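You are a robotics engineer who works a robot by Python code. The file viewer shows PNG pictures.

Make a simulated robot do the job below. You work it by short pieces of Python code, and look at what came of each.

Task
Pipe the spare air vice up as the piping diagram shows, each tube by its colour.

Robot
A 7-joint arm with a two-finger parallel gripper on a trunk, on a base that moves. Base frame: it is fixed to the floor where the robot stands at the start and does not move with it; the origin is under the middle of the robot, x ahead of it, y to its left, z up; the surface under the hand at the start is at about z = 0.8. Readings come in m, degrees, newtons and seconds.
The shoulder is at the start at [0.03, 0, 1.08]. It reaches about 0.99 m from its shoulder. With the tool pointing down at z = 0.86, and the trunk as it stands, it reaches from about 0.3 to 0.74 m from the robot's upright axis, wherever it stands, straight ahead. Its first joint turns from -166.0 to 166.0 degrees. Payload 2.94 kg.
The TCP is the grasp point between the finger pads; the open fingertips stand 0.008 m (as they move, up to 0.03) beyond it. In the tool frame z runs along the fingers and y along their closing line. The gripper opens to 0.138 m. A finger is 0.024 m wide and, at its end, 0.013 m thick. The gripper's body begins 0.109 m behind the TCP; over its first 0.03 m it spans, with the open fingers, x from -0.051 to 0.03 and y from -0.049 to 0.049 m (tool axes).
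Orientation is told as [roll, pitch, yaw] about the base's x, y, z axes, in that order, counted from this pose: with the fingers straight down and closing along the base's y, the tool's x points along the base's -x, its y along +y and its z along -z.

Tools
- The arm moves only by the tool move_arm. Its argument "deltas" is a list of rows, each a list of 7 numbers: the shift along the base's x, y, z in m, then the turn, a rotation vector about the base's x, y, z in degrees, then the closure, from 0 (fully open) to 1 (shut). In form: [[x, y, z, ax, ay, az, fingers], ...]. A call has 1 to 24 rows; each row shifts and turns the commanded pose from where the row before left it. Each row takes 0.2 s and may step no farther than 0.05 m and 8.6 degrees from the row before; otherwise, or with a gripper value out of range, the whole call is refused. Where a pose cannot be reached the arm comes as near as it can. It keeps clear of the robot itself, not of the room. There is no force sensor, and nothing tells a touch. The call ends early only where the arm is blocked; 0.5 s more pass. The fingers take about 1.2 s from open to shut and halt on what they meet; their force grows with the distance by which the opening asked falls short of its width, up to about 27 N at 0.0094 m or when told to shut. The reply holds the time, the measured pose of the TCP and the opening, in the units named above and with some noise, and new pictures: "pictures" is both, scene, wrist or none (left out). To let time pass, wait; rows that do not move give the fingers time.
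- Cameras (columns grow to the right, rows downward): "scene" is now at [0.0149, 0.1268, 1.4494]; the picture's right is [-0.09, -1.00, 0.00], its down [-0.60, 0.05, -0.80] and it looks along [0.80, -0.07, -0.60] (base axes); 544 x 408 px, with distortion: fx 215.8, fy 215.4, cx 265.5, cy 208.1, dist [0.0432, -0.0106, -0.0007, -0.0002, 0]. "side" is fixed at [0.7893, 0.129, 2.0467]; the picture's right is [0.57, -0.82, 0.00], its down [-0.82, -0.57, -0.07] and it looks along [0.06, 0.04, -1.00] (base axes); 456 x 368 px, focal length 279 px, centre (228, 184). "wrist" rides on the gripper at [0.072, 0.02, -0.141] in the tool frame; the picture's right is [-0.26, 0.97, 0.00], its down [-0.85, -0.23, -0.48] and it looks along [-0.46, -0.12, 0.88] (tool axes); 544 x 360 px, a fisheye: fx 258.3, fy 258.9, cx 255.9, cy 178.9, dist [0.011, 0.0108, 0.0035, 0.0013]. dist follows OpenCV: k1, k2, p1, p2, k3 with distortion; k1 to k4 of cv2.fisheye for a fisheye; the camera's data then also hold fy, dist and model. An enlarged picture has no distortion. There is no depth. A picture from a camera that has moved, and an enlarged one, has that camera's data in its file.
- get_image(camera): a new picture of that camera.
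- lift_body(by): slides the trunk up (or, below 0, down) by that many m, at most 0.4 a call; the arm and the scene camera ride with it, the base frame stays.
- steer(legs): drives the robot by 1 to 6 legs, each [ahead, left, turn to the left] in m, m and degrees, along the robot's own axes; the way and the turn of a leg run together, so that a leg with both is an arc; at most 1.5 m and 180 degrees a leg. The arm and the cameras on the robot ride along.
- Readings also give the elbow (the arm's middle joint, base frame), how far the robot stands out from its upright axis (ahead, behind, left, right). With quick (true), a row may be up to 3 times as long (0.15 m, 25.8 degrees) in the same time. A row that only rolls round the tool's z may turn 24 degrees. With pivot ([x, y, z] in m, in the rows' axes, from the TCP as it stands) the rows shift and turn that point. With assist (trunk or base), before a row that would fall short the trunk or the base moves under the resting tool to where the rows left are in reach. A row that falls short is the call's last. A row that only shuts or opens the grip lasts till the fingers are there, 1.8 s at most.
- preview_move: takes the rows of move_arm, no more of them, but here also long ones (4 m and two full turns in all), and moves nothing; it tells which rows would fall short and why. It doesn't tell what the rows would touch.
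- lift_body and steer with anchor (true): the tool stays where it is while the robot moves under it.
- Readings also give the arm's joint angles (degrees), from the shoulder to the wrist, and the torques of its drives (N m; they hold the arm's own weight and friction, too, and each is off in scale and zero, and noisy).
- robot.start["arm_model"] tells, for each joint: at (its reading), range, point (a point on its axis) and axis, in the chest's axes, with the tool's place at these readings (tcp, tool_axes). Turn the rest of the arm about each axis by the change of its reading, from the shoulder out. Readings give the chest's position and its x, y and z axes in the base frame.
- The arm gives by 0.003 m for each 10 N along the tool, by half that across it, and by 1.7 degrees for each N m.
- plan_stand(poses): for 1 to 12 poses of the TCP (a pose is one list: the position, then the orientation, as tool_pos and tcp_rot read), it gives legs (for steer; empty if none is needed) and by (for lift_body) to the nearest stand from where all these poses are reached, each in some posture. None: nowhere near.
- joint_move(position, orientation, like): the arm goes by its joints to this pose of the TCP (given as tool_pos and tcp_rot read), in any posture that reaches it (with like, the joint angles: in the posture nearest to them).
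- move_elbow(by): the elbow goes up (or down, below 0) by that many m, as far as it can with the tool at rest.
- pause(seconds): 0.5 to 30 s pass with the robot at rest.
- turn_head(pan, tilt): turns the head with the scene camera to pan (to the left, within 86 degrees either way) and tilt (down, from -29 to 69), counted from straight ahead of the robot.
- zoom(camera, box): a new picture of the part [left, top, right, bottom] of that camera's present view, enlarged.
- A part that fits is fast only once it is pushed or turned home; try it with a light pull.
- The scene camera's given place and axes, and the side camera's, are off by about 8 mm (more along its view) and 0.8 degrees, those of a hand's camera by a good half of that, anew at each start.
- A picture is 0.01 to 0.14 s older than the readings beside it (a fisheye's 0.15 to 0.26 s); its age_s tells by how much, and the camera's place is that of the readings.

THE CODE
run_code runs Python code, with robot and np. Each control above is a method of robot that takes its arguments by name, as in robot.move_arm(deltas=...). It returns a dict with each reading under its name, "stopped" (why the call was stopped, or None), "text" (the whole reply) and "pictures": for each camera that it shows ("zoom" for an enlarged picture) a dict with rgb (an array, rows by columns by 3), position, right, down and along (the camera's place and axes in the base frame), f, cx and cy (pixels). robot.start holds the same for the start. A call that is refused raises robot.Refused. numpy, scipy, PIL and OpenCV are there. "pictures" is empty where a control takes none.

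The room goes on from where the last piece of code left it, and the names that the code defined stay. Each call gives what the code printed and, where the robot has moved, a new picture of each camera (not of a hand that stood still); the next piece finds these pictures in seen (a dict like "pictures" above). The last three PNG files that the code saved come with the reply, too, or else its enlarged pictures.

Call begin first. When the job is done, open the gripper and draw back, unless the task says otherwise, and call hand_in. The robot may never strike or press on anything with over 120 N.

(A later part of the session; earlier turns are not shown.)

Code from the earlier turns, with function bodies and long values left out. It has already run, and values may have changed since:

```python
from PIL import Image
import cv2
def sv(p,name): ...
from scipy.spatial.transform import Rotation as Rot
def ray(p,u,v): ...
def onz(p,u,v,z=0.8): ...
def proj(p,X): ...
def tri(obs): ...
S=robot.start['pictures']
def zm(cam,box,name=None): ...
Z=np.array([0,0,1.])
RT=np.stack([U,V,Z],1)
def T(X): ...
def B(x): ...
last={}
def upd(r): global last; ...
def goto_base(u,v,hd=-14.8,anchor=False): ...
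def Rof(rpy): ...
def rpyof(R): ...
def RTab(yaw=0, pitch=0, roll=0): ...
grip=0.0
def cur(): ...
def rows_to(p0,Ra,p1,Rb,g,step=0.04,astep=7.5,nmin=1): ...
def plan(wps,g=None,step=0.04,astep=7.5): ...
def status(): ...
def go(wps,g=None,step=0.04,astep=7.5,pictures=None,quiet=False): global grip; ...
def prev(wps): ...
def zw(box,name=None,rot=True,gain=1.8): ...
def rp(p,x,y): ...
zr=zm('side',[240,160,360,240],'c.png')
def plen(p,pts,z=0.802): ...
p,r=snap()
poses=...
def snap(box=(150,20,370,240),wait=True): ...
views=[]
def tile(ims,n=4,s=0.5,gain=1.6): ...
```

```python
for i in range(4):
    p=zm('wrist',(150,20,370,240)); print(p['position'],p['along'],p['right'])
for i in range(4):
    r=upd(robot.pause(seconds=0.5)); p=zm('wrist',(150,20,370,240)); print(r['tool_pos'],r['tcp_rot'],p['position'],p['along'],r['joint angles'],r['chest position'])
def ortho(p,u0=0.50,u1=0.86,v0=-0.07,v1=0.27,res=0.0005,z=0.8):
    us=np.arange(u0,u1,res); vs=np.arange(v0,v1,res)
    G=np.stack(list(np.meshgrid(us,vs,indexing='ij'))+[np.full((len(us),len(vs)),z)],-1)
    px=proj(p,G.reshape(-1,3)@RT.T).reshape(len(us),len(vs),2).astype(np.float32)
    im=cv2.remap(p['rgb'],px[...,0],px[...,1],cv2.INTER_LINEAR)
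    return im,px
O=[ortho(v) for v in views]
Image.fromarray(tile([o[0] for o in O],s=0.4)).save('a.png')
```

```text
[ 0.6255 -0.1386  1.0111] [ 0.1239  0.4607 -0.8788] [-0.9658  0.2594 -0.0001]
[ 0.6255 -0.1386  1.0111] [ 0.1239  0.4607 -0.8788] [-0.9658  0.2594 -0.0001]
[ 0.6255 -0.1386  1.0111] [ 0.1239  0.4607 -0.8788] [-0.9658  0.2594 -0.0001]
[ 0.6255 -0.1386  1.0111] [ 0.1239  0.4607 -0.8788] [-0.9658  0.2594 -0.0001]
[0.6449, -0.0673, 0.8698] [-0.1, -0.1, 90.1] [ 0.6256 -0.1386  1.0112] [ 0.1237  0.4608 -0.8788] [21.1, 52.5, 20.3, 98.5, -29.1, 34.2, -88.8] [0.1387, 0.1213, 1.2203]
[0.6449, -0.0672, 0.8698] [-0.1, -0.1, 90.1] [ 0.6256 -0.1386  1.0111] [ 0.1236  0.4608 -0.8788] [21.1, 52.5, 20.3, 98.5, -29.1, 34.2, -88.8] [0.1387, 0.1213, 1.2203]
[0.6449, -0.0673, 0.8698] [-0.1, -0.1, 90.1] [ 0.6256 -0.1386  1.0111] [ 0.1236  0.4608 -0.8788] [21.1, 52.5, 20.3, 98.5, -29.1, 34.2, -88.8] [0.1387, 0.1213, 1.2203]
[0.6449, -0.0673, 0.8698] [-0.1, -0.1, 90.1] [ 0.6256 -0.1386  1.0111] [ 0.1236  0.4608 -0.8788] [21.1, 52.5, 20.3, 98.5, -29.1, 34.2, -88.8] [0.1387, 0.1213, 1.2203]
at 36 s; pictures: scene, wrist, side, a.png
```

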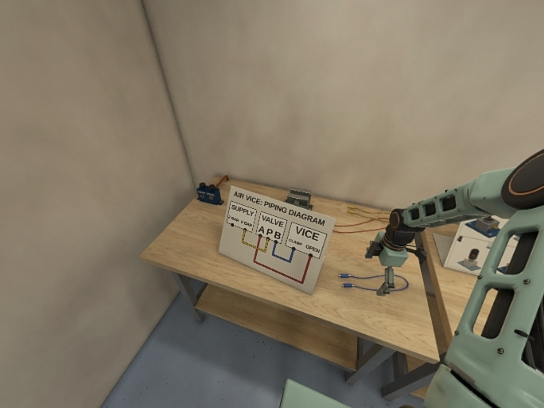

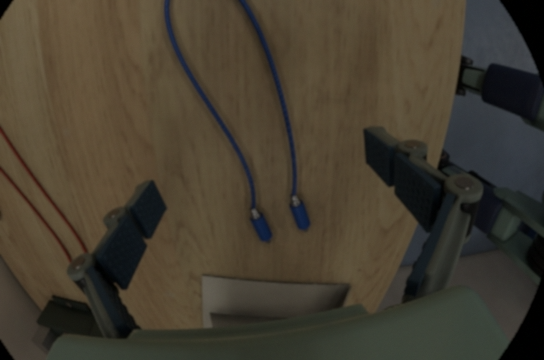

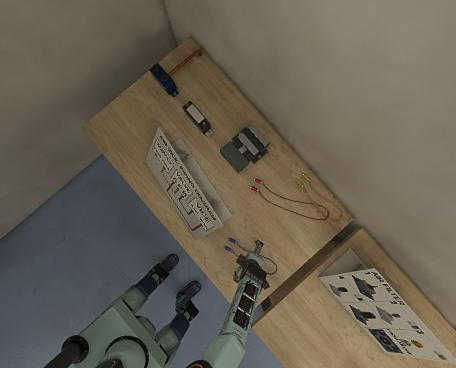

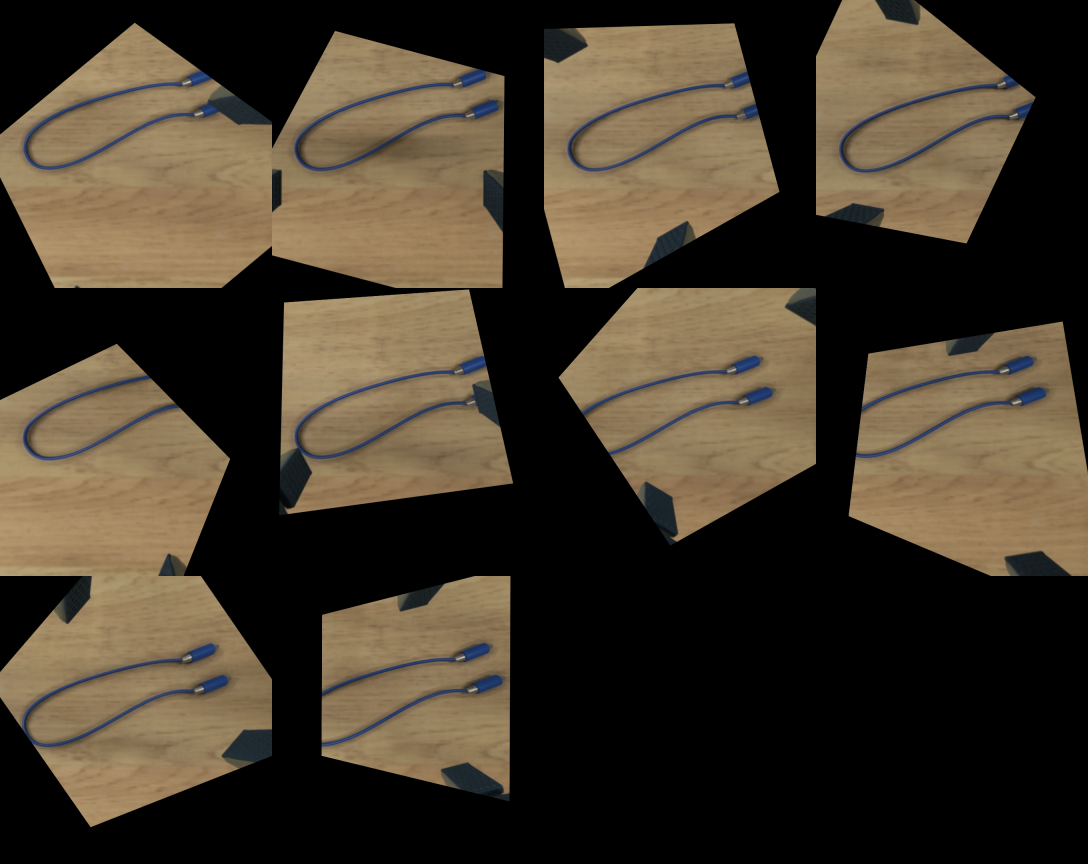

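```python
from scipy.optimize import least_squares
def prep(im):
    f=im.astype(np.float32); wood=(f[...,0]>f[...,2]*1.25)&(f[...,0]>45)&(f[...,1]>f[...,0]*0.6)
    wood=cv2.erode(wood.astype(np.uint8),np.ones((13,13),np.uint8))
    g=np.log(f.mean(2)+5); g=cv2.GaussianBlur(g,(0,0),1.2)-cv2.GaussianBlur(g,(0,0),6)
    return g,wood
def matches(O,hw=24,sr=34,stepg=36,thr=0.7):
    PP=[prep(o[0]) for o in O]; M=[]
    H,W=PP[0][0].shape
    for i in range(len(O)):
        for j in range(i+1,len(O)):
            gi,mi=PP[i]; gj,mj=PP[j]
            for y in range(hw+sr,H-hw-sr,stepg):
                for x in range(hw+sr,W-hw-sr,stepg):
                    if mi[y-hw:y+hw+1,x-hw:x+hw+1].min()==0 or mj[y,x]==0: continue
                    c=cv2.matchTemplate(gj[y-hw-sr:y+hw+sr+1,x-hw-sr:x+hw+sr+1],gi[y-hw:y+hw+1,x-hw:x+hw+1],cv2.TM_CCOEFF_NORMED)
                    _,mx,_,(a,b)=cv2.minMaxLoc(c)
                    if mx<thr or min(a,b)==0 or max(a,b)==2*sr: continue
                    da=0.5*(c[b,a-1]-c[b,a+1])/(c[b,a-1]-2*mx+c[b,a+1]); db=0.5*(c[b-1,a]-c[b+1,a])/(c[b-1,a]-2*mx+c[b+1,a])
                    xj=x+a-sr+da; yj=y+b-sr+db
                    if mj[int(yj)-hw:int(yj)+hw+1,int(xj)-hw:int(xj)+hw+1].min()==0: continue
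                    pj=cv2.getRectSubPix(np.ascontiguousarray(O[j][1][...,0]),(1,1),(float(xj),float(yj)))[0,0],cv2.getRectSubPix(np.ascontiguousarray(O[j][1][...,1]),(1,1),(float(xj),float(yj)))[0,0]
                    M.append((i,j,*O[i][1][y,x],*pj))
    return np.array(M)
M=matches(O); print(M.shape)
def camR(p): 
    Rm=np.stack([p['right'],p['down'],p['along']],1); return Rot.from_matrix(Rm).as_matrix()
Cn=np.mean([v['tR'].T@(v['position']-v['tp']) for v in views],0)
Rn=Rot.from_matrix([v['tR'].T@camR(v) for v in views]).mean().as_matrix()
def resid(x,mode):
    dR=Rot.from_rotvec(x[3:6]).as_matrix(); out=[]
    Ps=[];Rs=[]
    for v in views:
        if mode==0: Rc=camR(v); pc=v['position']
        else: Rc=v['tR']@Rn; pc=v['tp']+v['tR']@Cn
        Ps.append(pc+Rc@x[:3]); Rs.append(Rc@dR)
    Ps=np.array(Ps);Rs=np.array(Rs); v=views[0]
    def hit(idx,px):
        d=np.stack([(px[:,0]-v['cx'])/v['f'],(px[:,1]-v['cy'])/v['f'],np.ones(len(px))],1)
        d=np.einsum('nij,nj->ni',Rs[idx],d); o=Ps[idx]
        return o+d*((x[6]-o[:,2])/d[:,2])[:,None]
    return ((hit(M[:,0].astype(int),M[:,2:4])-hit(M[:,1].astype(int),M[:,4:6]))[:,:2]).ravel()*1000
sol={}
for mode in (0,1):
    s=least_squares(resid,[0,0,0,0,0,0,.8],args=(mode,),loss='soft_l1',f_scale=0.5); sol[mode]=s.x
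    e=np.abs(resid(s.x,mode)); print(mode,s.x[:3],np.degrees(s.x[3:6]),s.x[6],'med',np.median(e),'p90',np.percentile(e,90),'before',np.median(np.abs(resid(np.array([0,0,0,0,0,0,.8]),mode))))
print(Cn,Rn)
```

```text
(2376, 6)
0 [-0.004   0.0016  0.0012] [ 0.0617  0.7521 -0.483 ] 0.8010224826507044 med 0.5642245193341888 p90 1.3629859318724795 before 1.2726250315116538
1 [-0.0019  0.0008  0.0006] [ 0.1497  0.2222 -0.2863] 0.796696395303943 med 0.6126756344319618 p90 1.621125265581719 before 1.4751340808222337
[ 0.0722  0.0193 -0.1413] [[-0.2615 -0.8489 -0.4593]
 [ 0.9652 -0.2298 -0.1248]
 [ 0.0004 -0.4759  0.8795]]
at 36 s; pictures: none, as the robot has not moved
```

```python
nv=len(views)
def hits(Ps,Rs,z):
    v=views[0]
    def hit(idx,px):
        d=np.stack([(px[:,0]-v['cx'])/v['f'],(px[:,1]-v['cy'])/v['f'],np.ones(len(px))],1)
        d=np.einsum('nij,nj->ni',Rs[idx],d); o=Ps[idx]
        return o+d*((z-o[:,2])/d[:,2])[:,None]
    return ((hit(M[:,0].astype(int),M[:,2:4])-hit(M[:,1].astype(int),M[:,4:6]))[:,:2]).ravel()*1000
def res2(x,mode,full=False):
    dR=Rot.from_rotvec(x[3:6]).as_matrix(); D=x[7:].reshape(nv,6); Ps=[];Rs=[]
    for v,d in zip(views,D):
        if mode==0: Rc=camR(v); pc=v['position']
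        elif mode==1: Rc=v['tR']@Rn; pc=v['tp']+v['tR']@Cn
        else:
            Rc=Rot.from_matrix([camR(v),v['tR']@Rn]).mean().as_matrix(); pc=(v['position']+v['tp']+v['tR']@Cn)/2
        Ps.append(pc+Rc@x[:3]+d[:3]); Rs.append(Rot.from_rotvec(d[3:]).as_matrix()@Rc@dR)
    h=hits(np.array(Ps),np.array(Rs),x[6])
    if full: return h,D
    h=h/0.3; h=np.sign(h)*np.sqrt(2*(np.sqrt(1+h*h)-1))
    return np.r_[h,(D[:,:3]/0.0006).ravel(),(D[:,3:]/np.radians(0.12)).ravel(),x[:3]/0.004,x[3:6]/np.radians(0.45)]
sol2={}
for mode in (0,1,2):
    s=least_squares(res2,np.r_[0,0,0,0,0,0,.8,np.zeros(nv*6)],args=(mode,),x_scale=0.001); sol2[mode]=s.x
    h,D=res2(s.x,mode,True); print(mode,s.x[:3],np.degrees(s.x[3:6]),s.x[6],'med',np.median(np.abs(h)),'cost',s.cost)
    print(np.c_[D[:,:3]*1000,np.degrees(D[:,3:])].round(2))
```

```text
0 [-0.0023  0.0022  0.0112] [ 0.1571  0.3944 -0.5209] 0.8125284339806721 med 0.062050265579958325 cost 941.5852288106724
[[-1.79  1.56 -2.54  0.09  0.07  0.07]
 [-0.03  0.77 -1.45  0.04  0.01 -0.04]
 [ 0.56 -1.37  0.62  0.05 -0.03 -0.04]
 [-0.1   0.57  1.56 -0.   -0.01 -0.08]
 [-0.64 -0.47 -0.9   0.02  0.01  0.04]
 [ 0.67 -0.44 -0.12  0.02  0.03 -0.  ]
 [ 0.16  1.02 -0.13  0.01 -0.    0.03]
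 [ 0.79 -0.98  1.72 -0.01 -0.01 -0.03]
 [-0.68  0.8  -0.98  0.07 -0.03  0.12]
 [ 1.05 -1.45  2.2   0.06 -0.16 -0.03]]
1 [-0.0024  0.0013  0.0123] [ 0.1542  0.3641 -0.4734] 0.81061408314368 med 0.061229727135958534 cost 951.3452648733387
[[-1.87  2.17 -2.83 -0.03  0.14  0.13]
 [-0.38  0.18 -0.07  0.01  0.05 -0.08]
 [ 1.53 -1.46  0.98  0.02  0.07 -0.09]
 [-0.09  0.37  0.74  0.09  0.07 -0.07]
 [-0.94 -0.65 -0.83  0.02 -0.06  0.17]
 [-0.3  -0.61  0.18  0.05 -0.06 -0.02]
 [ 0.64  0.66 -0.72  0.17  0.03  0.02]
 [ 0.99  0.02  1.53  0.03 -0.02 -0.02]
 [ 0.54  0.5  -1.5   0.08 -0.06  0.  ]
 [-0.13 -1.17  2.52  0.03 -0.06 -0.01]]
2 [-0.0023  0.0018  0.0118] [ 0.1557  0.3794 -0.4973] 0.8115714905784424 med 0.06142779455074743 cost 940.9359037355507
[[-1.82  1.86 -2.69  0.03  0.1   0.1 ]
 [-0.2   0.47 -0.76  0.02  0.03 -0.06]
 [ 1.05 -1.41  0.8   0.03  0.02 -0.07]
 [-0.09  0.47  1.15  0.04  0.03 -0.08]
 [-0.79 -0.56 -0.86  0.02 -0.02  0.1 ]
 [ 0.18 -0.53  0.03  0.03 -0.02 -0.01]
 [ 0.4   0.84 -0.43  0.09  0.01  0.02]
 [ 0.89 -0.48  1.63  0.01 -0.01 -0.03]
 [-0.07  0.65 -1.24  0.07 -0.05  0.06]
 [ 0.46 -1.31  2.36  0.05 -0.11 -0.02]]
at 36 s; pictures: none, as the robot has not moved
```

```python
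def res2(x,mode,full=False):
    dR=Rot.from_rotvec(x[3:6]).as_matrix(); D=x[7:].reshape(nv,6); Ps=[];Rs=[]
    for v,d in zip(views,D):
        if mode==0: Rc=camR(v); pc=v['position']
        elif mode==1: Rc=v['tR']@Rn; pc=v['tp']+v['tR']@Cn
        else:
            Rc=Rot.from_matrix([camR(v),v['tR']@Rn]).mean().as_matrix(); pc=(v['position']+v['tp']+v['tR']@Cn)/2
        Ps.append(pc+Rc@x[:3]+d[:3]); Rs.append(Rot.from_rotvec(d[3:]).as_matrix()@Rc@dR)
    Ps=np.array(Ps)
    h=hits(Ps,np.array(Rs),x[6])*0.255/(Ps[:,2].mean()-x[6])
    if full: return h,D
    h=h/0.3; h=np.sign(h)*np.sqrt(2*(np.sqrt(1+h*h)-1))
    return np.r_[h,(D[:,:3]/0.0006).ravel(),(D[:,3:]/np.radians(0.12)).ravel(),x[:3]/0.004,x[3:6]/np.radians(0.45)]
for mode in (0,1,2):
    s=least_squares(res2,np.r_[0,0,0,0,0,0,.8,np.zeros(nv*6)],args=(mode,),x_scale=0.001); sol2[mode]=s.x
    h,D=res2(s.x,mode,True); print(mode,s.x[:3],np.degrees(s.x[3:6]),s.x[6],'med',np.median(np.abs(h)),'cost',s.cost)
    print('sd',np.sqrt(np.diag(np.linalg.inv(s.jac.T@s.jac)))[:7])
    print(np.c_[D[:,:3]*1000,np.degrees(D[:,3:])].round(2))
```

```text
0 [-0.0022  0.0023  0.002 ] [ 0.1556  0.4037 -0.5355] 0.8029366382955283 med 0.06628482919210818 cost 1022.4301789203613
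sd [0.0003 0.0005 0.0013 0.0007 0.0016 0.0026 0.0014]
[[-0.02  0.47 -0.08  0.07 -0.01  0.06]
 [ 0.27  0.73 -1.04  0.04 -0.02 -0.04]
 [ 0.14 -0.47  1.14  0.06 -0.04 -0.04]
 [-0.27  0.08  0.73 -0.01 -0.02 -0.08]
 [-0.57  0.23 -0.16  0.03 -0.01  0.05]
 [ 0.22 -0.38 -0.89  0.02  0.05  0.  ]
 [-0.13  0.23  0.87 -0.    0.    0.03]
 [ 0.5  -0.89  0.78 -0.01 -0.02 -0.03]
 [-0.27  0.32 -0.46  0.06 -0.04  0.12]
 [ 0.11 -0.32 -0.88  0.04 -0.13 -0.02]]
1 [-0.0023  0.0014  0.0031] [ 0.1528  0.3727 -0.4862] 0.8010246621045455 med 0.06575640734285312 cost 1029.843240258182
sd [0.0003 0.0005 0.0013 0.0007 0.0016 0.0026 0.0014]
[[-0.08  1.11 -0.36 -0.06  0.06  0.12]
 [-0.07  0.15  0.34  0.01  0.03 -0.07]
 [ 1.14 -0.55  1.5   0.03  0.07 -0.09]
 [-0.25 -0.14 -0.09  0.09  0.07 -0.07]
 [-0.9   0.04 -0.09  0.04 -0.08  0.17]
 [-0.78 -0.56 -0.6   0.05 -0.04 -0.02]
 [ 0.35 -0.16  0.27  0.15  0.04  0.02]
 [ 0.71  0.11  0.58  0.03 -0.03 -0.02]
 [ 0.95  0.02 -0.98  0.07 -0.06  0.  ]
 [-1.06 -0.03 -0.56  0.02 -0.04  0.  ]]
2 [-0.0022  0.0018  0.0025] [ 0.1542  0.3883 -0.5111] 0.8019875393321587 med 0.0656880555305995 cost 1020.5407700812677
sd [0.0003 0.0005 0.0013 0.0007 0.0016 0.0026 0.0014]
[[-0.05  0.79 -0.22  0.    0.03  0.09]
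 [ 0.1   0.44 -0.35  0.03  0.01 -0.06]
 [ 0.64 -0.5   1.32  0.04  0.02 -0.07]
 [-0.26 -0.03  0.32  0.04  0.03 -0.07]
 [-0.73  0.14 -0.13  0.03 -0.05  0.11]
 [-0.28 -0.47 -0.75  0.03  0.   -0.01]
 [ 0.11  0.03  0.57  0.08  0.02  0.03]
 [ 0.6  -0.39  0.68  0.01 -0.03 -0.03]
 [ 0.34  0.17 -0.72  0.07 -0.05  0.06]
 [-0.48 -0.17 -0.72  0.03 -0.08 -0.01]]
at 36 s; pictures: none, as the robot has not moved
```

```python
xc=sol2[2]; Cc=Cn+Rn@xc[:3]; Rcc=Rn@Rot.from_rotvec(xc[3:6]).as_matrix(); ZT=xc[6]
print(Cc,Rcc)
def fix(p):
    tp,tR=cur()
    R1=camR(p)@Rn.T; p1=p['position']-R1@Cn
    Rm=Rot.from_matrix([R1,tR]).mean().as_matrix(); pm=(p1+tp)/2
    q=dict(p); Rc=Rm@Rcc
    q.update(position=pm+Rm@Cc,right=Rc[:,0],down=Rc[:,1],along=Rc[:,2],tp=pm,tR=Rm); return q
def toolcam(p):
    q=dict(p); q.update(position=Cc,right=Rcc[:,0],down=Rcc[:,1],along=Rcc[:,2]); return q
def wz(box,name=None,gain=1.7,wait=False):
    if wait: upd(robot.pause(seconds=0.5))
    p=fix(zm('wrist',box))
    if name: Image.fromarray(np.clip(p['rgb']*gain,0,255).astype(np.uint8)).save(name)
    return p
def setgrip(g,n=2):
    global grip
    grip=g; r=upd(robot.move_arm(deltas=[[0,0,0,0,0,0,float(g)]]*n)); return r['finger_gap']
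go([([0.64,0.08,0.93],RTab(105,0))])
FB=(206,95,306,195)
ff={}
for g in (0.7,0.8,0.9,1.0):
    gap=setgrip(g); ff[g]=wz(FB,wait=True); ff[g]['gap']=last['finger_gap']; print(g,gap,last['finger_gap'])
Image.fromarray(tile([ff[g]['rgb'] for g in ff],n=2,s=1,gain=2.2)).save('a.png')
a=zm('scene',[365,225,425,295],'b.png')
```

```text
[ 0.07    0.0164 -0.1399] [[-0.2508 -0.8524 -0.4587]
 [ 0.968  -0.2215 -0.1177]
 [-0.0013 -0.4736  0.8808]]
tcp uvz [0.6398 0.0815 0.9299] heading 104.9 toolz [ 0.0029  0.0026 -1.    ] gap 0.138 q [25.7, 45.8, 23.8, 99.4, -26.4, 40.3, -92.9] elbow [0.3859 0.0456 1.4493] t 36.9
  err 0.0016 m 0.25 deg
0.7 0.0414 0.0414
0.8 0.0273 0.0273
0.9 0.0135 0.0135
1.0 0.0 0.0
at 43 s; pictures: scene, wrist, side, a.png, b.png
```

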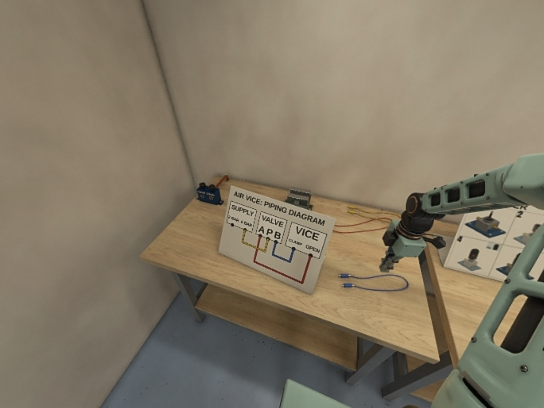

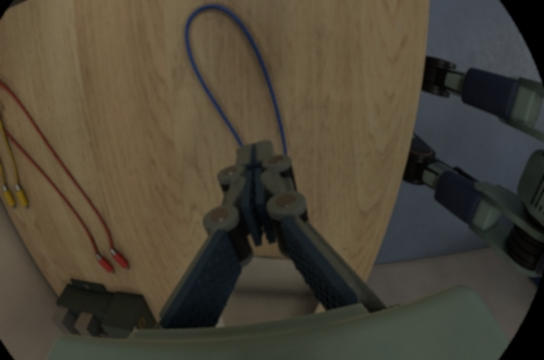

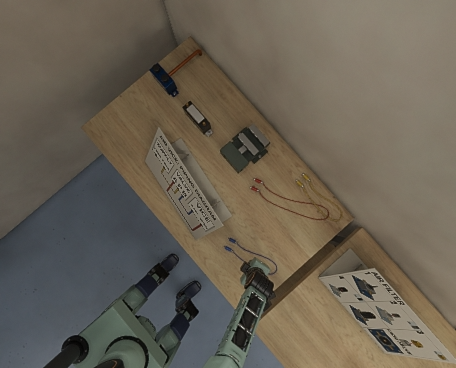

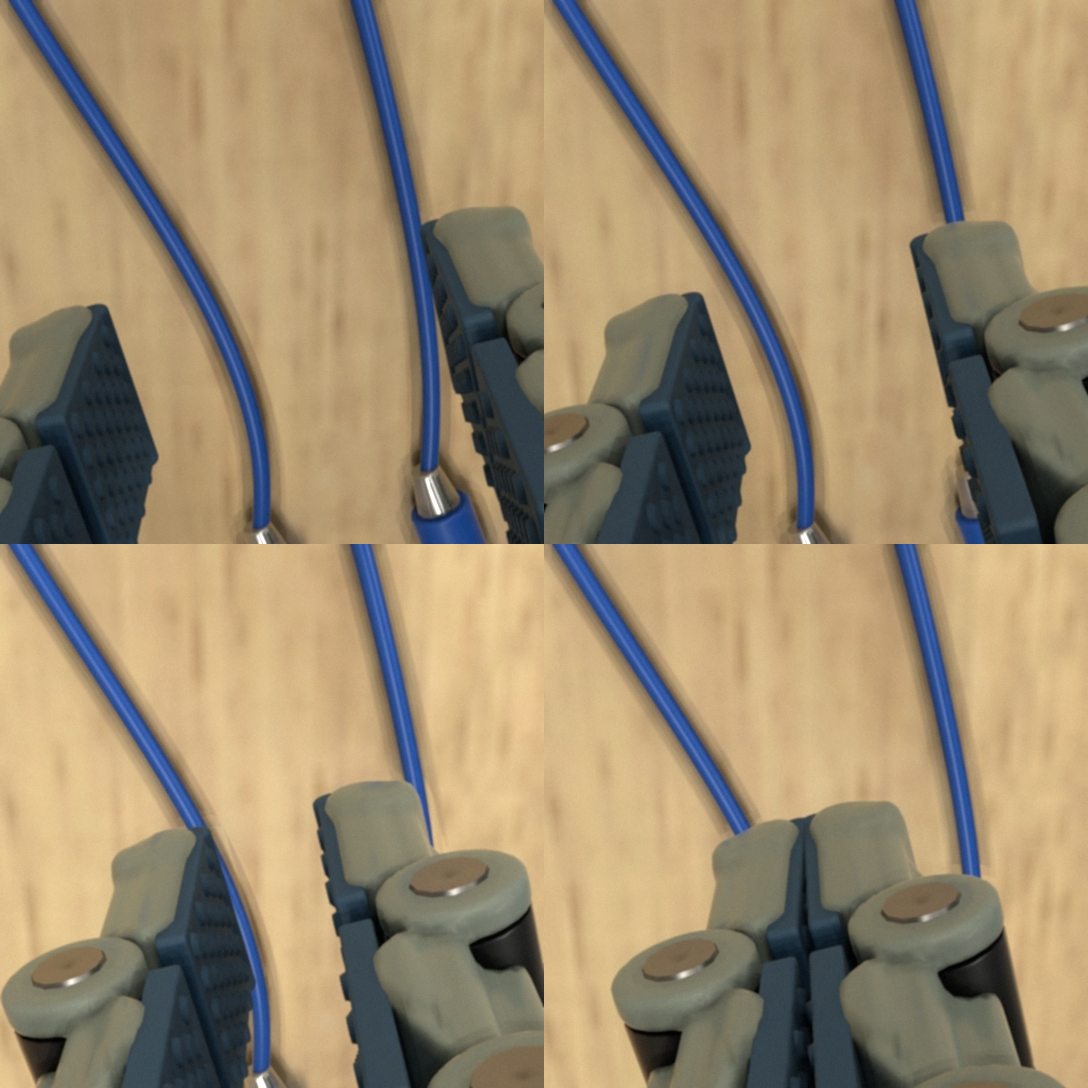

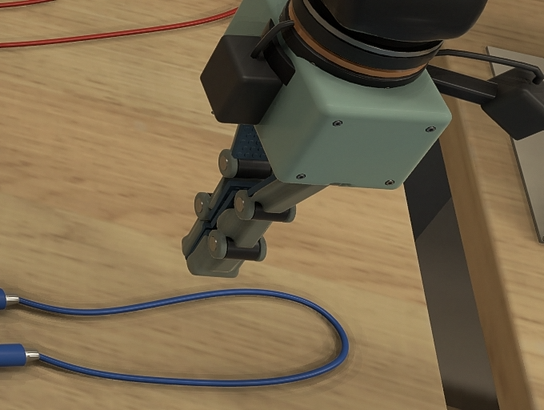

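```python
def onplane(p,u,v,n,c):
    o,d=ray(p,u,v); n=np.array(n,float); return o+d*(c-o@n)/(d@n)
tc=toolcam(ff[0.7])
for n,a,x in [('L.7',(106,306),.012),('R.7',(421,224),.012),('Lfar.7',(157,458),-.012),('L.8',(700-544,293),.012),('R.8',(910-544,238),.012),('Lfar.8',(750-544,447),-.012),('L.9',(206,827-544),.012),('R.9',(314,798-544),.012),('C',(802-544,818-544),.012)]:
    print(n,onplane(tc,*a,[1,0,0],x))
print('hinge',onplane(tc,448,877-544,[1,0,0],.018),onplane(tc,68,967-544,[1,0,0],.018))
setgrip(0.72)
go([([0.60,0.145,0.90],RTab(110,0))])
wa=wz((196,60,336,200),'a.png',wait=True)
```

```text
L.7 [ 0.012  -0.0207  0.0237]
R.7 [0.012  0.0214 0.0253]
Lfar.7 [-0.012  -0.0211  0.0251]
L.8 [ 0.012  -0.0139  0.0239]
R.8 [0.012  0.0142 0.0251]
Lfar.8 [-0.012 -0.014  0.025]
L.9 [ 0.012  -0.0071  0.0231]
R.9 [0.012  0.0073 0.0239]
C [ 0.012  -0.0002  0.0217]
hinge [ 0.018   0.0203 -0.0234] [ 0.018  -0.0174 -0.0234]
tcp uvz [0.6006 0.1445 0.9008] heading 110.1 toolz [ 0.0014 -0.0088 -1.    ] gap 0.0388 q [17.8, 44.7, 21.8, 108.6, -30.2, 32.5, -86.1] elbow [0.3998 0.0802 1.4529] t 45.1
  err 0.0011 m 0.52 deg
at 46 s; pictures: scene, wrist, side, a.png
```

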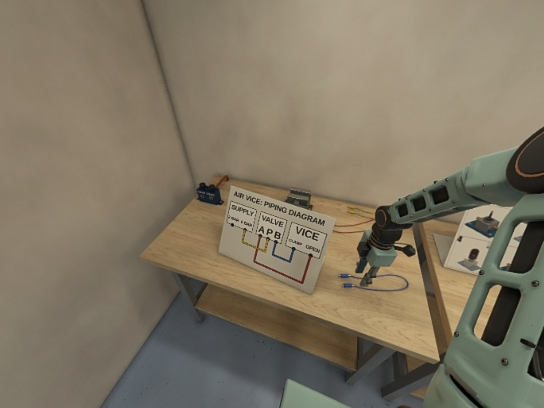

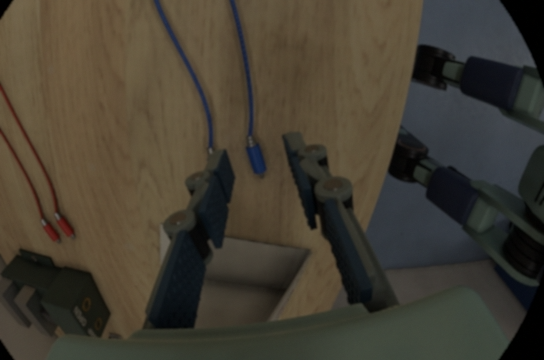

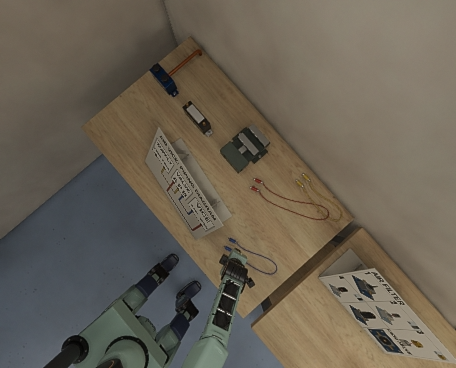

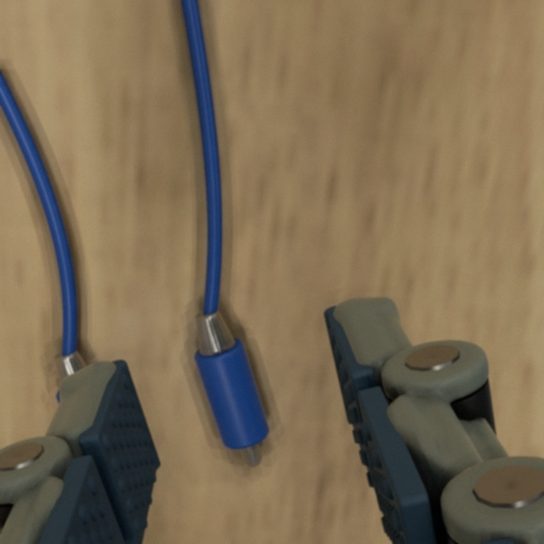

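```python
def cmask(rgb,col):
    f=cv2.GaussianBlur(rgb.astype(np.float32),(0,0),0.8); R_,G_,B_=f[...,0],f[...,1],f[...,2]; s=f.sum(2)+12
    if col=='b': return ((B_-R_)/s>0.13)&((B_-G_)/s>0.10)
    if col=='r': return (R_-G_)/s>0.24
    if col=='y': return ((G_-B_)/s>0.235)&(G_>0.6*R_)
def cylpts(c,d,r,L,n=40):
    a=np.cross(d,[0.1,0.2,1]); a/=np.linalg.norm(a); b=np.cross(d,a); t=np.linspace(0,2*np.pi,n,endpoint=False)
    ring=r*(np.cos(t)[:,None]*a+np.sin(t)[:,None]*b)
    return np.r_[c+d*L/2+ring,c-d*L/2+ring]
def hulld(px,pts):
    h=cv2.convexHull(px.astype(np.float32),returnPoints=False)[:,0]; H=px[h]; E=np.roll(H,-1,0)-H
    N=np.stack([E[:,1],-E[:,0]],1); N/=np.linalg.norm(N,axis=1,keepdims=True)+1e-12
    if ((H.mean(0)-H)*N).sum(1).mean()>0: N=-N
    return ((pts[:,None]-H[None])*N[None]).sum(2).max(1)
def blob(p,col,near,k=None):
    m=cmask(p['rgb'],col).astype(np.uint8); c=proj(p,near)[0]
    sc_=p['f']/np.linalg.norm(np.array(near)-p['position'])
    m=cv2.morphologyEx(m,cv2.MORPH_CLOSE,np.ones((5,5),np.uint8))
    k=int(sc_*0.006)|1
    mo=cv2.morphologyEx(m,cv2.MORPH_OPEN,cv2.getStructuringElement(cv2.MORPH_ELLIPSE,(k,k)))
    n,lab,st,cen=cv2.connectedComponentsWithStats(mo); i=1+np.argmin(np.linalg.norm(cen[1:]-c,axis=1))
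    mm=m&cv2.dilate((lab==i).astype(np.uint8),np.ones((k//2|1,k//2|1),np.uint8))
    cs=cv2.findContours(mm,cv2.RETR_EXTERNAL,cv2.CHAIN_APPROX_NONE)[0]
    return max(cs,key=len)[:,0].astype(float)
PR,PL=0.0067,0.029
def dirv(h,e=0): h=np.radians(h); e=np.radians(e); return RT@np.array([np.cos(h)*np.cos(e),np.sin(h)*np.cos(e),np.sin(e)])
def draw(p,c,d,gain=1.7,pts=None,im=None):
    if im is None: im=np.clip(p['rgb']*gain,0,255).astype(np.uint8).copy()
    px=proj(p,cylpts(c,d,PR,PL)); h=cv2.convexHull(px.astype(np.float32))
    cv2.polylines(im,[np.round(h*16).astype(np.int32)],True,(0,255,0),1,cv2.LINE_AA,4)
    for s in (PL/2+0.009,-PL/2-0.011):
        q=proj(p,c+d*s)[0]; cv2.circle(im,tuple(np.round(q*16).astype(int)),32,(255,0,255),1,cv2.LINE_AA,4)
    return im
obs=[wa,views[9],views[8],views[7],views[6],views[1]]
def refix(v):
    global last
    keep=last; last=dict(tool_pos=v['tp'],tcp_rot=rpyof(v['tR'])); q=fix(v); last=keep; return q
obs=[wa]+[refix(v) for v in obs[1:]]
c0=B([0.605,0.17,0.808]); cs=[blob(o,'b',c0) for o in obs]
def rs(x):
    return np.concatenate([hulld(proj(o,cylpts(B(x[:3]),dirv(x[3]),x[4],x[5])),c)+0.5 for o,c in zip(obs,cs)])
s=least_squares(rs,[.605,.17,.808,110,PR,PL],x_scale=[.001]*3+[1,.001,.001],loss='soft_l1'); print(s.x,np.median(np.abs(s.fun)))
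for o,c in zip(obs,cs):
    s1=least_squares(lambda x:hulld(proj(o,cylpts(B([x[0],x[1],s.x[2]]),dirv(x[2]),x[3],x[4])),c)+0.5,[s.x[0],s.x[1],110,PR,PL],x_scale=[.001,.001,1,.001,.001],loss='cauchy'); print(s1.x,np.median(np.abs(s1.fun)))
Image.fromarray(draw(wa,B(s.x[:3]),dirv(s.x[3]))).save('a.png')
```

```text
[  0.5979   0.1754   0.8098 111.5612   0.0064   0.025 ] 1.0652520511867516
[  0.5976   0.1753 111.8957   0.0065   0.0247] 0.3163599001467743
[  0.5978   0.1777 111.7211   0.0064   0.0224] 0.31219465521232515
[  0.5974   0.1772 112.0547   0.0063   0.0218] 0.3155897013820015
[  0.597    0.1766 111.753    0.0064   0.0221] 0.3132750798752316
[  0.5983   0.1758 111.7728   0.0063   0.0227] 0.35759767545622245
[  0.5984   0.1752 112.0293   0.0065   0.0258] 0.28074222527533027
at 46 s; pictures: a.png
```

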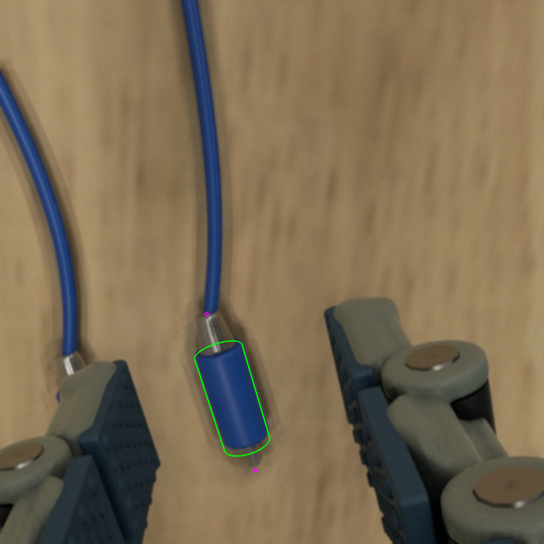

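```python
PR,PL=0.0065,0.028
def cylpts(c,d,r,L,n=32,ch=0.001):
    a=np.cross(d,[0.1,0.2,1]); a/=np.linalg.norm(a); b=np.cross(d,a); t=np.linspace(0,2*np.pi,n,endpoint=False)
    ring=(np.cos(t)[:,None]*a+np.sin(t)[:,None]*b)
    return np.r_[c+d*L/2+ring*(r-ch),c+d*(L/2-ch)+ring*r,c-d*(L/2-ch)+ring*r,c-d*L/2+ring*(r-ch)]
bTL,bTR,bBR=np.array([0.724,0.693,1.07]),np.array([0.672,0.276,1.07]),np.array([0.5245,0.295,0.80])
def d_board(P):
    e1=bTL-bTR; l1=np.linalg.norm(e1); e1/=l1; e2=bBR-bTR; e2-=e1*(e2@e1); l2=np.linalg.norm(e2); e2/=l2
    Q=P-bTR; a=np.clip(Q@e1,0,l1); b=np.clip(Q@e2,0,l2)
    return np.linalg.norm(Q-a[:,None]*e1-b[:,None]*e2,axis=1)
boxes=dict(vice=([.851,.40,.8],[.93,.525,.88]),vice2=([.93,.37,.8],[1.06,.55,.91]),valve=([.851,.63,.8],[.90,.78,.905]),supply=([.851,.87,.8],[.905,.99,.925]))
def d_box(P,b): return np.linalg.norm(np.maximum(0,np.maximum(np.array(b[0])-P,P-np.array(b[1]))),axis=1)
def gridbox(x,y,z,n=4): return np.stack(np.meshgrid(np.linspace(*x,n),np.linspace(*y,n),np.linspace(*z,n)),-1).reshape(-1,3)
HP=dict(cam=gridbox((.05,.10),(0,.04),(-.18,-.125)),body=gridbox((-.052,.035),(-.055,.055),(-.2,-.105),5))
def shoulder():
    return T(np.array(last['chest position'])+0.03*np.array(last['chest axes'])[:,0]*[1,-1,1]) if False else T(np.array(last['chest position'])+0.03*np.array(last['chest axes'][0]))
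def elbow_guess(W,S=None):
    S=shoulder() if S is None else S; d=W-S; L=np.linalg.norm(d); e=d/L; a=(0.3616**2-0.3516**2+L*L)/(2*L); h=np.sqrt(max(0,0.3616**2-a*a))
    n=Z-e*e[2]; n/=np.linalg.norm(n); return S+e*a+n*h,L
def clear(pt,R,gap=0.03,E=None,S=None):
    Rt=RT.T@R; pt=np.array(pt); out={}
    fing=np.r_[gridbox((-.013,.013),(-gap/2-.014,gap/2+.014),(0,.027),3),gridbox((-.013,.013),(-gap/2-.024,gap/2+.024),(-.1,-.005),4)]
    W=pt+Rt@[0,0,-.272]; Eg,L=elbow_guess(W,S); E=Eg if E is None else E
    parts={k:(pt+v@Rt.T,0) for k,v in dict(HP,fing=fing).items()}
    parts['wrist']=(pt+np.linspace([0,0,-.2],[0,0,-.272],4)@Rt.T,0.052); parts['fore']=(np.linspace(W,E,20),0.05)
    bd={k:d_board(P).min()-r for k,(P,r) in parts.items()}
    dv={k:min(d_box(P,b).min() for b in boxes.values())-r for k,(P,r) in parts.items()}
    kb=min(bd,key=bd.get); kd=min(dv,key=dv.get)
    return bd[kb],kb,dv[kd],kd,L
def chk(wps,gap=0.03,S=None):
    p,R=cur(); p=T(p)
    for w in wps:
        p1=np.array(w[0]) if w[0] is not None else p; R1=w[1] if len(w)>1 and w[1] is not None else R
        rv=Rot.from_matrix(R1@R.T).as_rotvec(); res=[clear(p+(p1-p)*s,Rot.from_rotvec(rv*s).as_matrix()@R,gap,S=S) for s in np.linspace(0,1,13)]
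        a=min(res,key=lambda r:r[0]); b=min(res,key=lambda r:r[2])
        print(np.round(p1,3),'board %.3f %s; dev %.3f %s; wrist dist %.3f'%(a[0],a[1],b[2],b[3],res[-1][4])); p,R=p1,R1
def now_clear(): 
    p,R=cur(); print('clear now: board %.3f %s; dev %.3f %s; wrist dist %.3f'%clear(T(p),R,last['finger_gap'],T(last['elbow'])))
def basepose():
    c=T(last['chest position']); ax=np.array(last['chest axes'][0]); return c,np.degrees(np.arctan2(ax[1],ax[0]))
def step_base(u,v,anchor=False):
    c,h=basepose(); d=B([u-c[0],v-c[1],0]); h_=np.radians(h)
    legs=[[float(d[:2]@[np.cos(h_),np.sin(h_)]),float(d[:2]@[-np.sin(h_),np.cos(h_)]),0.0]]
    r=upd(robot.steer(legs=legs,anchor=True) if anchor else robot.steer(legs=legs)); print('base',basepose(),r['stands out']); status(); return r
print(basepose(),shoulder()); now_clear()
# front edge of the bench from the wrist camera
wf=fix(seen['wrist'])
print([T(onz(wf,*a,ZT)) for a in [(420,20),(410,110),(385,225),(370,275)]])
go([([0.60,0.12,1.0],RTab(70,0))])
r=step_base(0.155,0.36,anchor=True)
```

```text
(array([0.1031, 0.1527, 1.2203]), np.float64(-14.910379285847204)) [0.1331 0.1526 1.2203]
clear now: board 0.067 body; dev 0.312 body; wrist dist 0.470
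[array([0.4525, 0.0099, 0.802 ]), array([0.4427, 0.104 , 0.802 ]), array([0.4233, 0.2518, 0.802 ]), array([0.408 , 0.3478, 0.802 ])]
tcp uvz [0.6013 0.1211 1.0002] heading 70.1 toolz [ 0.0066 -0.0024 -1.    ] gap 0.0388 q [18.6, 31.5, 18.5, 108.8, -14.5, 41.5, -62.0] elbow [0.3398 0.0909 1.5106] t 47.2
  err 0.0017 m 0.41 deg
base (array([0.1537, 0.3586, 1.2198]), np.float64(-14.910379285847204)) [0.5, 0.283, 0.283, 0.323]
tcp uvz [0.6004 0.1219 0.9983] heading 70.2 toolz [ 0.0039  0.0005 -1.    ] gap 0.0388 q [43.3, 32.6, 17.0, 106.4, -13.3, 42.6, -89.3] elbow [0.3538 0.2132 1.5044] t 52.2
at 52 s; pictures: scene, wrist, side
```

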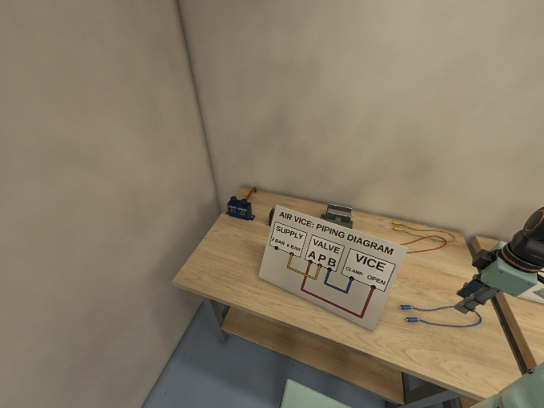

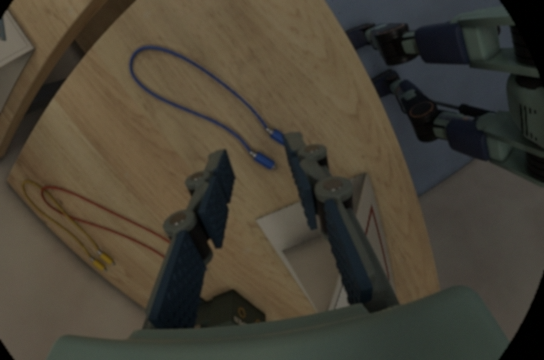

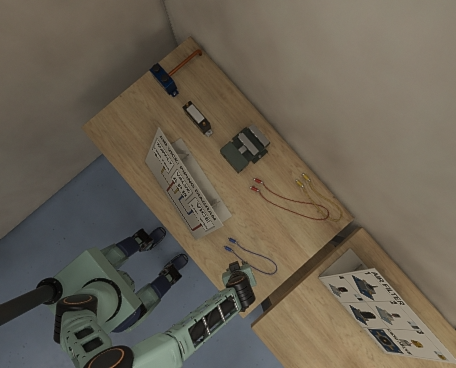

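```python
wf=fix(seen['wrist']); im=cv2.resize(np.clip(wf['rgb']*1.8,0,255).astype(np.uint8),None,fx=2,fy=2,interpolation=cv2.INTER_CUBIC)
def line(im,p,a,b,col=(0,255,0),s=2):
    px=(proj(p,np.linspace(a,b,30)@RT.T)+0.5)*s-0.5; cv2.polylines(im,[np.round(px*16).astype(np.int32)],False,col,1,cv2.LINE_AA,4)
line(im,wf,[.46,-.085,ZT],[.46,.6,ZT]); line(im,wf,[.46,-.085,ZT],[1.11,-.085,ZT]); line(im,wf,bTR,bBR,(255,0,0)); line(im,wf,bBR,[.71,.272,.805],(255,0,0)); line(im,wf,bTR,bTL,(255,0,0))
Image.fromarray(im).save('a.png')
path=[([0.80,0.14,1.0],RTab(20,0)),([0.815,0.36,0.94],RTab(10,0)),([0.815,0.43,0.90],RTab(0,0)),([0.815,0.49,0.88],RTab(0,0))]
chk(path,0.04); prev(path)
```

```text
[0.8  0.14 1.  ] board 0.079 body; dev 0.241 fing; wrist dist 0.656
[0.815 0.36  0.94 ] board 0.025 cam; dev 0.044 fing; wrist dist 0.631
[0.815 0.43  0.9  ] board 0.019 cam; dev 0.023 fing; wrist dist 0.637
[0.815 0.49  0.88 ] board 0.014 cam; dev 0.023 fing; wrist dist 0.648
every row is in reach
at 52 s; pictures: scene, wrist, side, a.png
```

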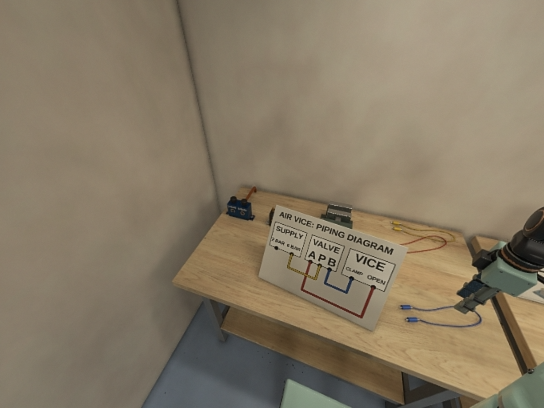

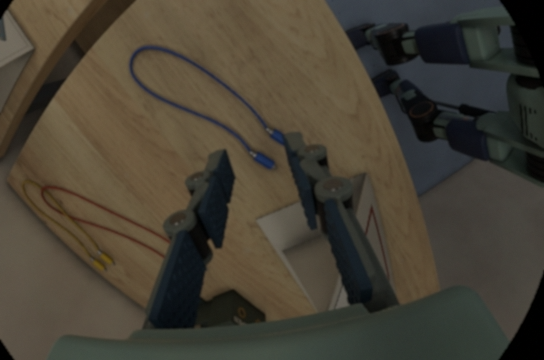

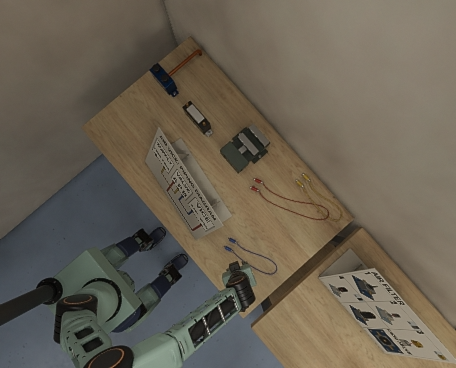

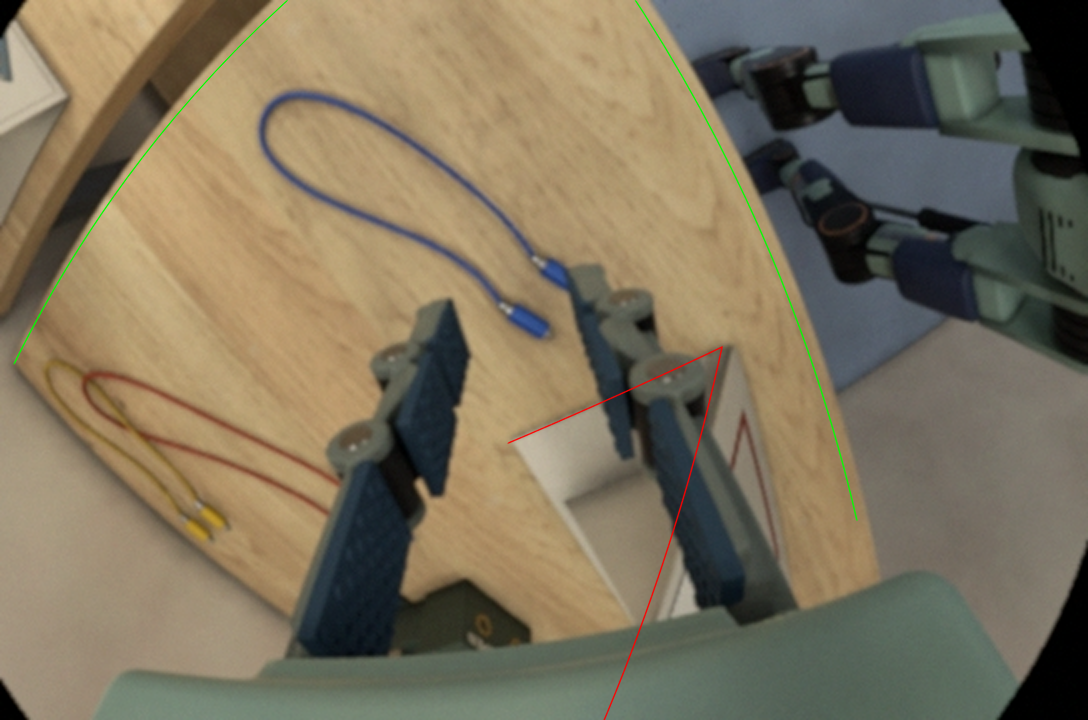

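```python
go([([0.80,0.14,1.0],RTab(20,0))]); now_clear()
vb=fix(robot.get_image(camera='wrist')['pictures']['wrist'])
go([([0.815,0.33,0.94],RTab(10,0)),([0.82,0.40,0.91],RTab(10,0))]); now_clear()
pv=[wz((186,90,366,270),'a.png',wait=True)]
r=upd(robot.turn_head(pan=0,tilt=45))
a=zm('side',[195,130,275,210],'b.png')
```

```text
tcp uvz [0.7999 0.1382 1.0015] heading 20.0 toolz [-0.0072 -0.0007 -1.    ] gap 0.0388 q [21.8, 57.5, 4.7, 56.7, -4.5, 66.3, -37.5] elbow [0.4856 0.2413 1.385 ] t 54.1
  err 0.0023 m 0.41 deg
clear now: board 0.130 body; dev 0.244 fing; wrist dist 0.658
tcp uvz [0.8192 0.4007 0.9083] heading 9.8 toolz [ 0.0032 -0.0083 -1.    ] gap 0.0388 q [-2.9, 61.5, 2.0, 65.1, -2.7, 53.3, -4.4] elbow [0.5175 0.3776 1.3595] t 56.1
  err 0.0020 m 0.55 deg
clear now: board 0.023 cam; dev 0.019 fing; wrist dist 0.637
at 58 s; pictures: scene, wrist, side, a.png, b.png
```

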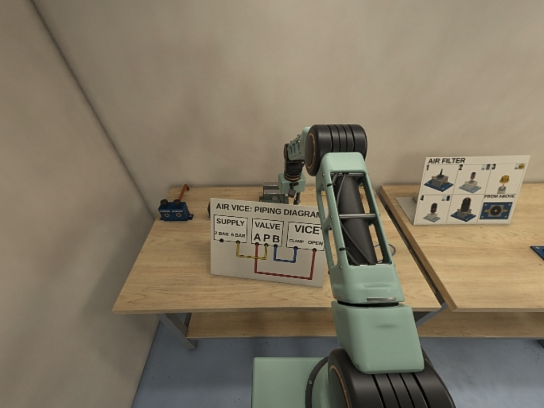

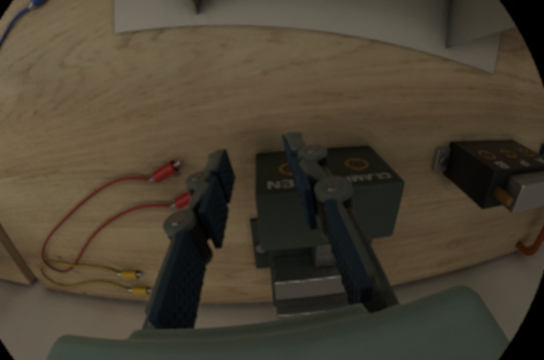

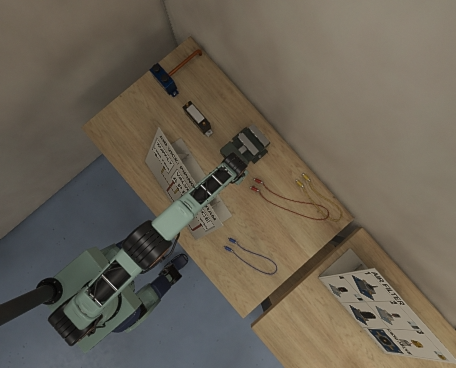

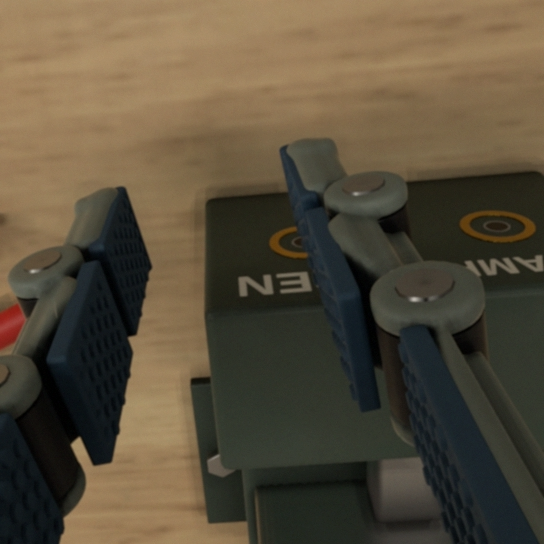

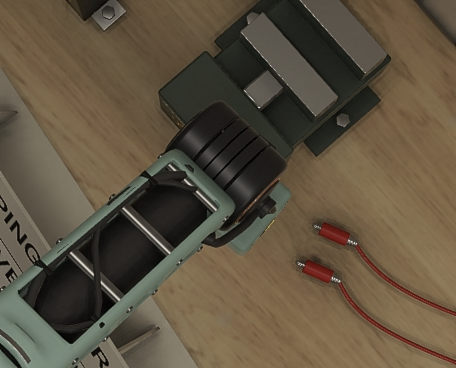

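```python
def boxat(X,half=45):
    p,R=cur(); q=dict(S['wrist']); Rc=R@Rcc; q.update(position=p+R@Cc,right=Rc[:,0],down=Rc[:,1],along=Rc[:,2])
    c=proj(q,B(X))[0]; c=np.clip(c,half,[544-half,360-half]); return (c[0]-half,c[1]-half,c[0]+half,c[1]+half)
PORT=dict(OPEN=np.array([.851,.432,.845]),CLAMP=np.array([.851,.492,.845]),B=np.array([.851,.662,.845]),P=np.array([.851,.704,.845]),A=np.array([.851,.746,.845]),S6=np.array([.852,.905,.845]))
pobs={k:[] for k in PORT}
path=[([0.815,0.43,0.875],RTab(0,0)),([0.815,0.49,0.865],RTab(0,0)),([0.80,0.54,0.865],RTab(-35,0)),([0.79,0.40,0.87],RTab(35,0))]
chk(path,0.04)
for w in path:
    go([w],quiet=True); upd(robot.pause(seconds=0.5)); now_clear()
    for k in ('OPEN','CLAMP'): pobs[k].append(wz(boxat(PORT[k],35)))
Image.fromarray(tile([p['rgb'] for k in ('OPEN','CLAMP') for p in pobs[k]],gain=2.2)).save('a.png')
```

```text
[0.815 0.43  0.875] board 0.020 cam; dev 0.019 fing; wrist dist 0.639
[0.815 0.49  0.865] board 0.022 cam; dev 0.023 fing; wrist dist 0.650
[0.8   0.54  0.865] board 0.017 cam; dev 0.023 fing; wrist dist 0.648
[0.79 0.4  0.87] board 0.003 cam; dev 0.032 fing; wrist dist 0.613
clear now: board 0.024 cam; dev 0.023 fing; wrist dist 0.639
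clear now: board 0.024 cam; dev 0.021 fing; wrist dist 0.652
clear now: board 0.016 cam; dev 0.038 fing; wrist dist 0.646
clear now: board 0.010 cam; dev 0.037 fing; wrist dist 0.612
at 65 s; pictures: scene, wrist, side, a.png
```

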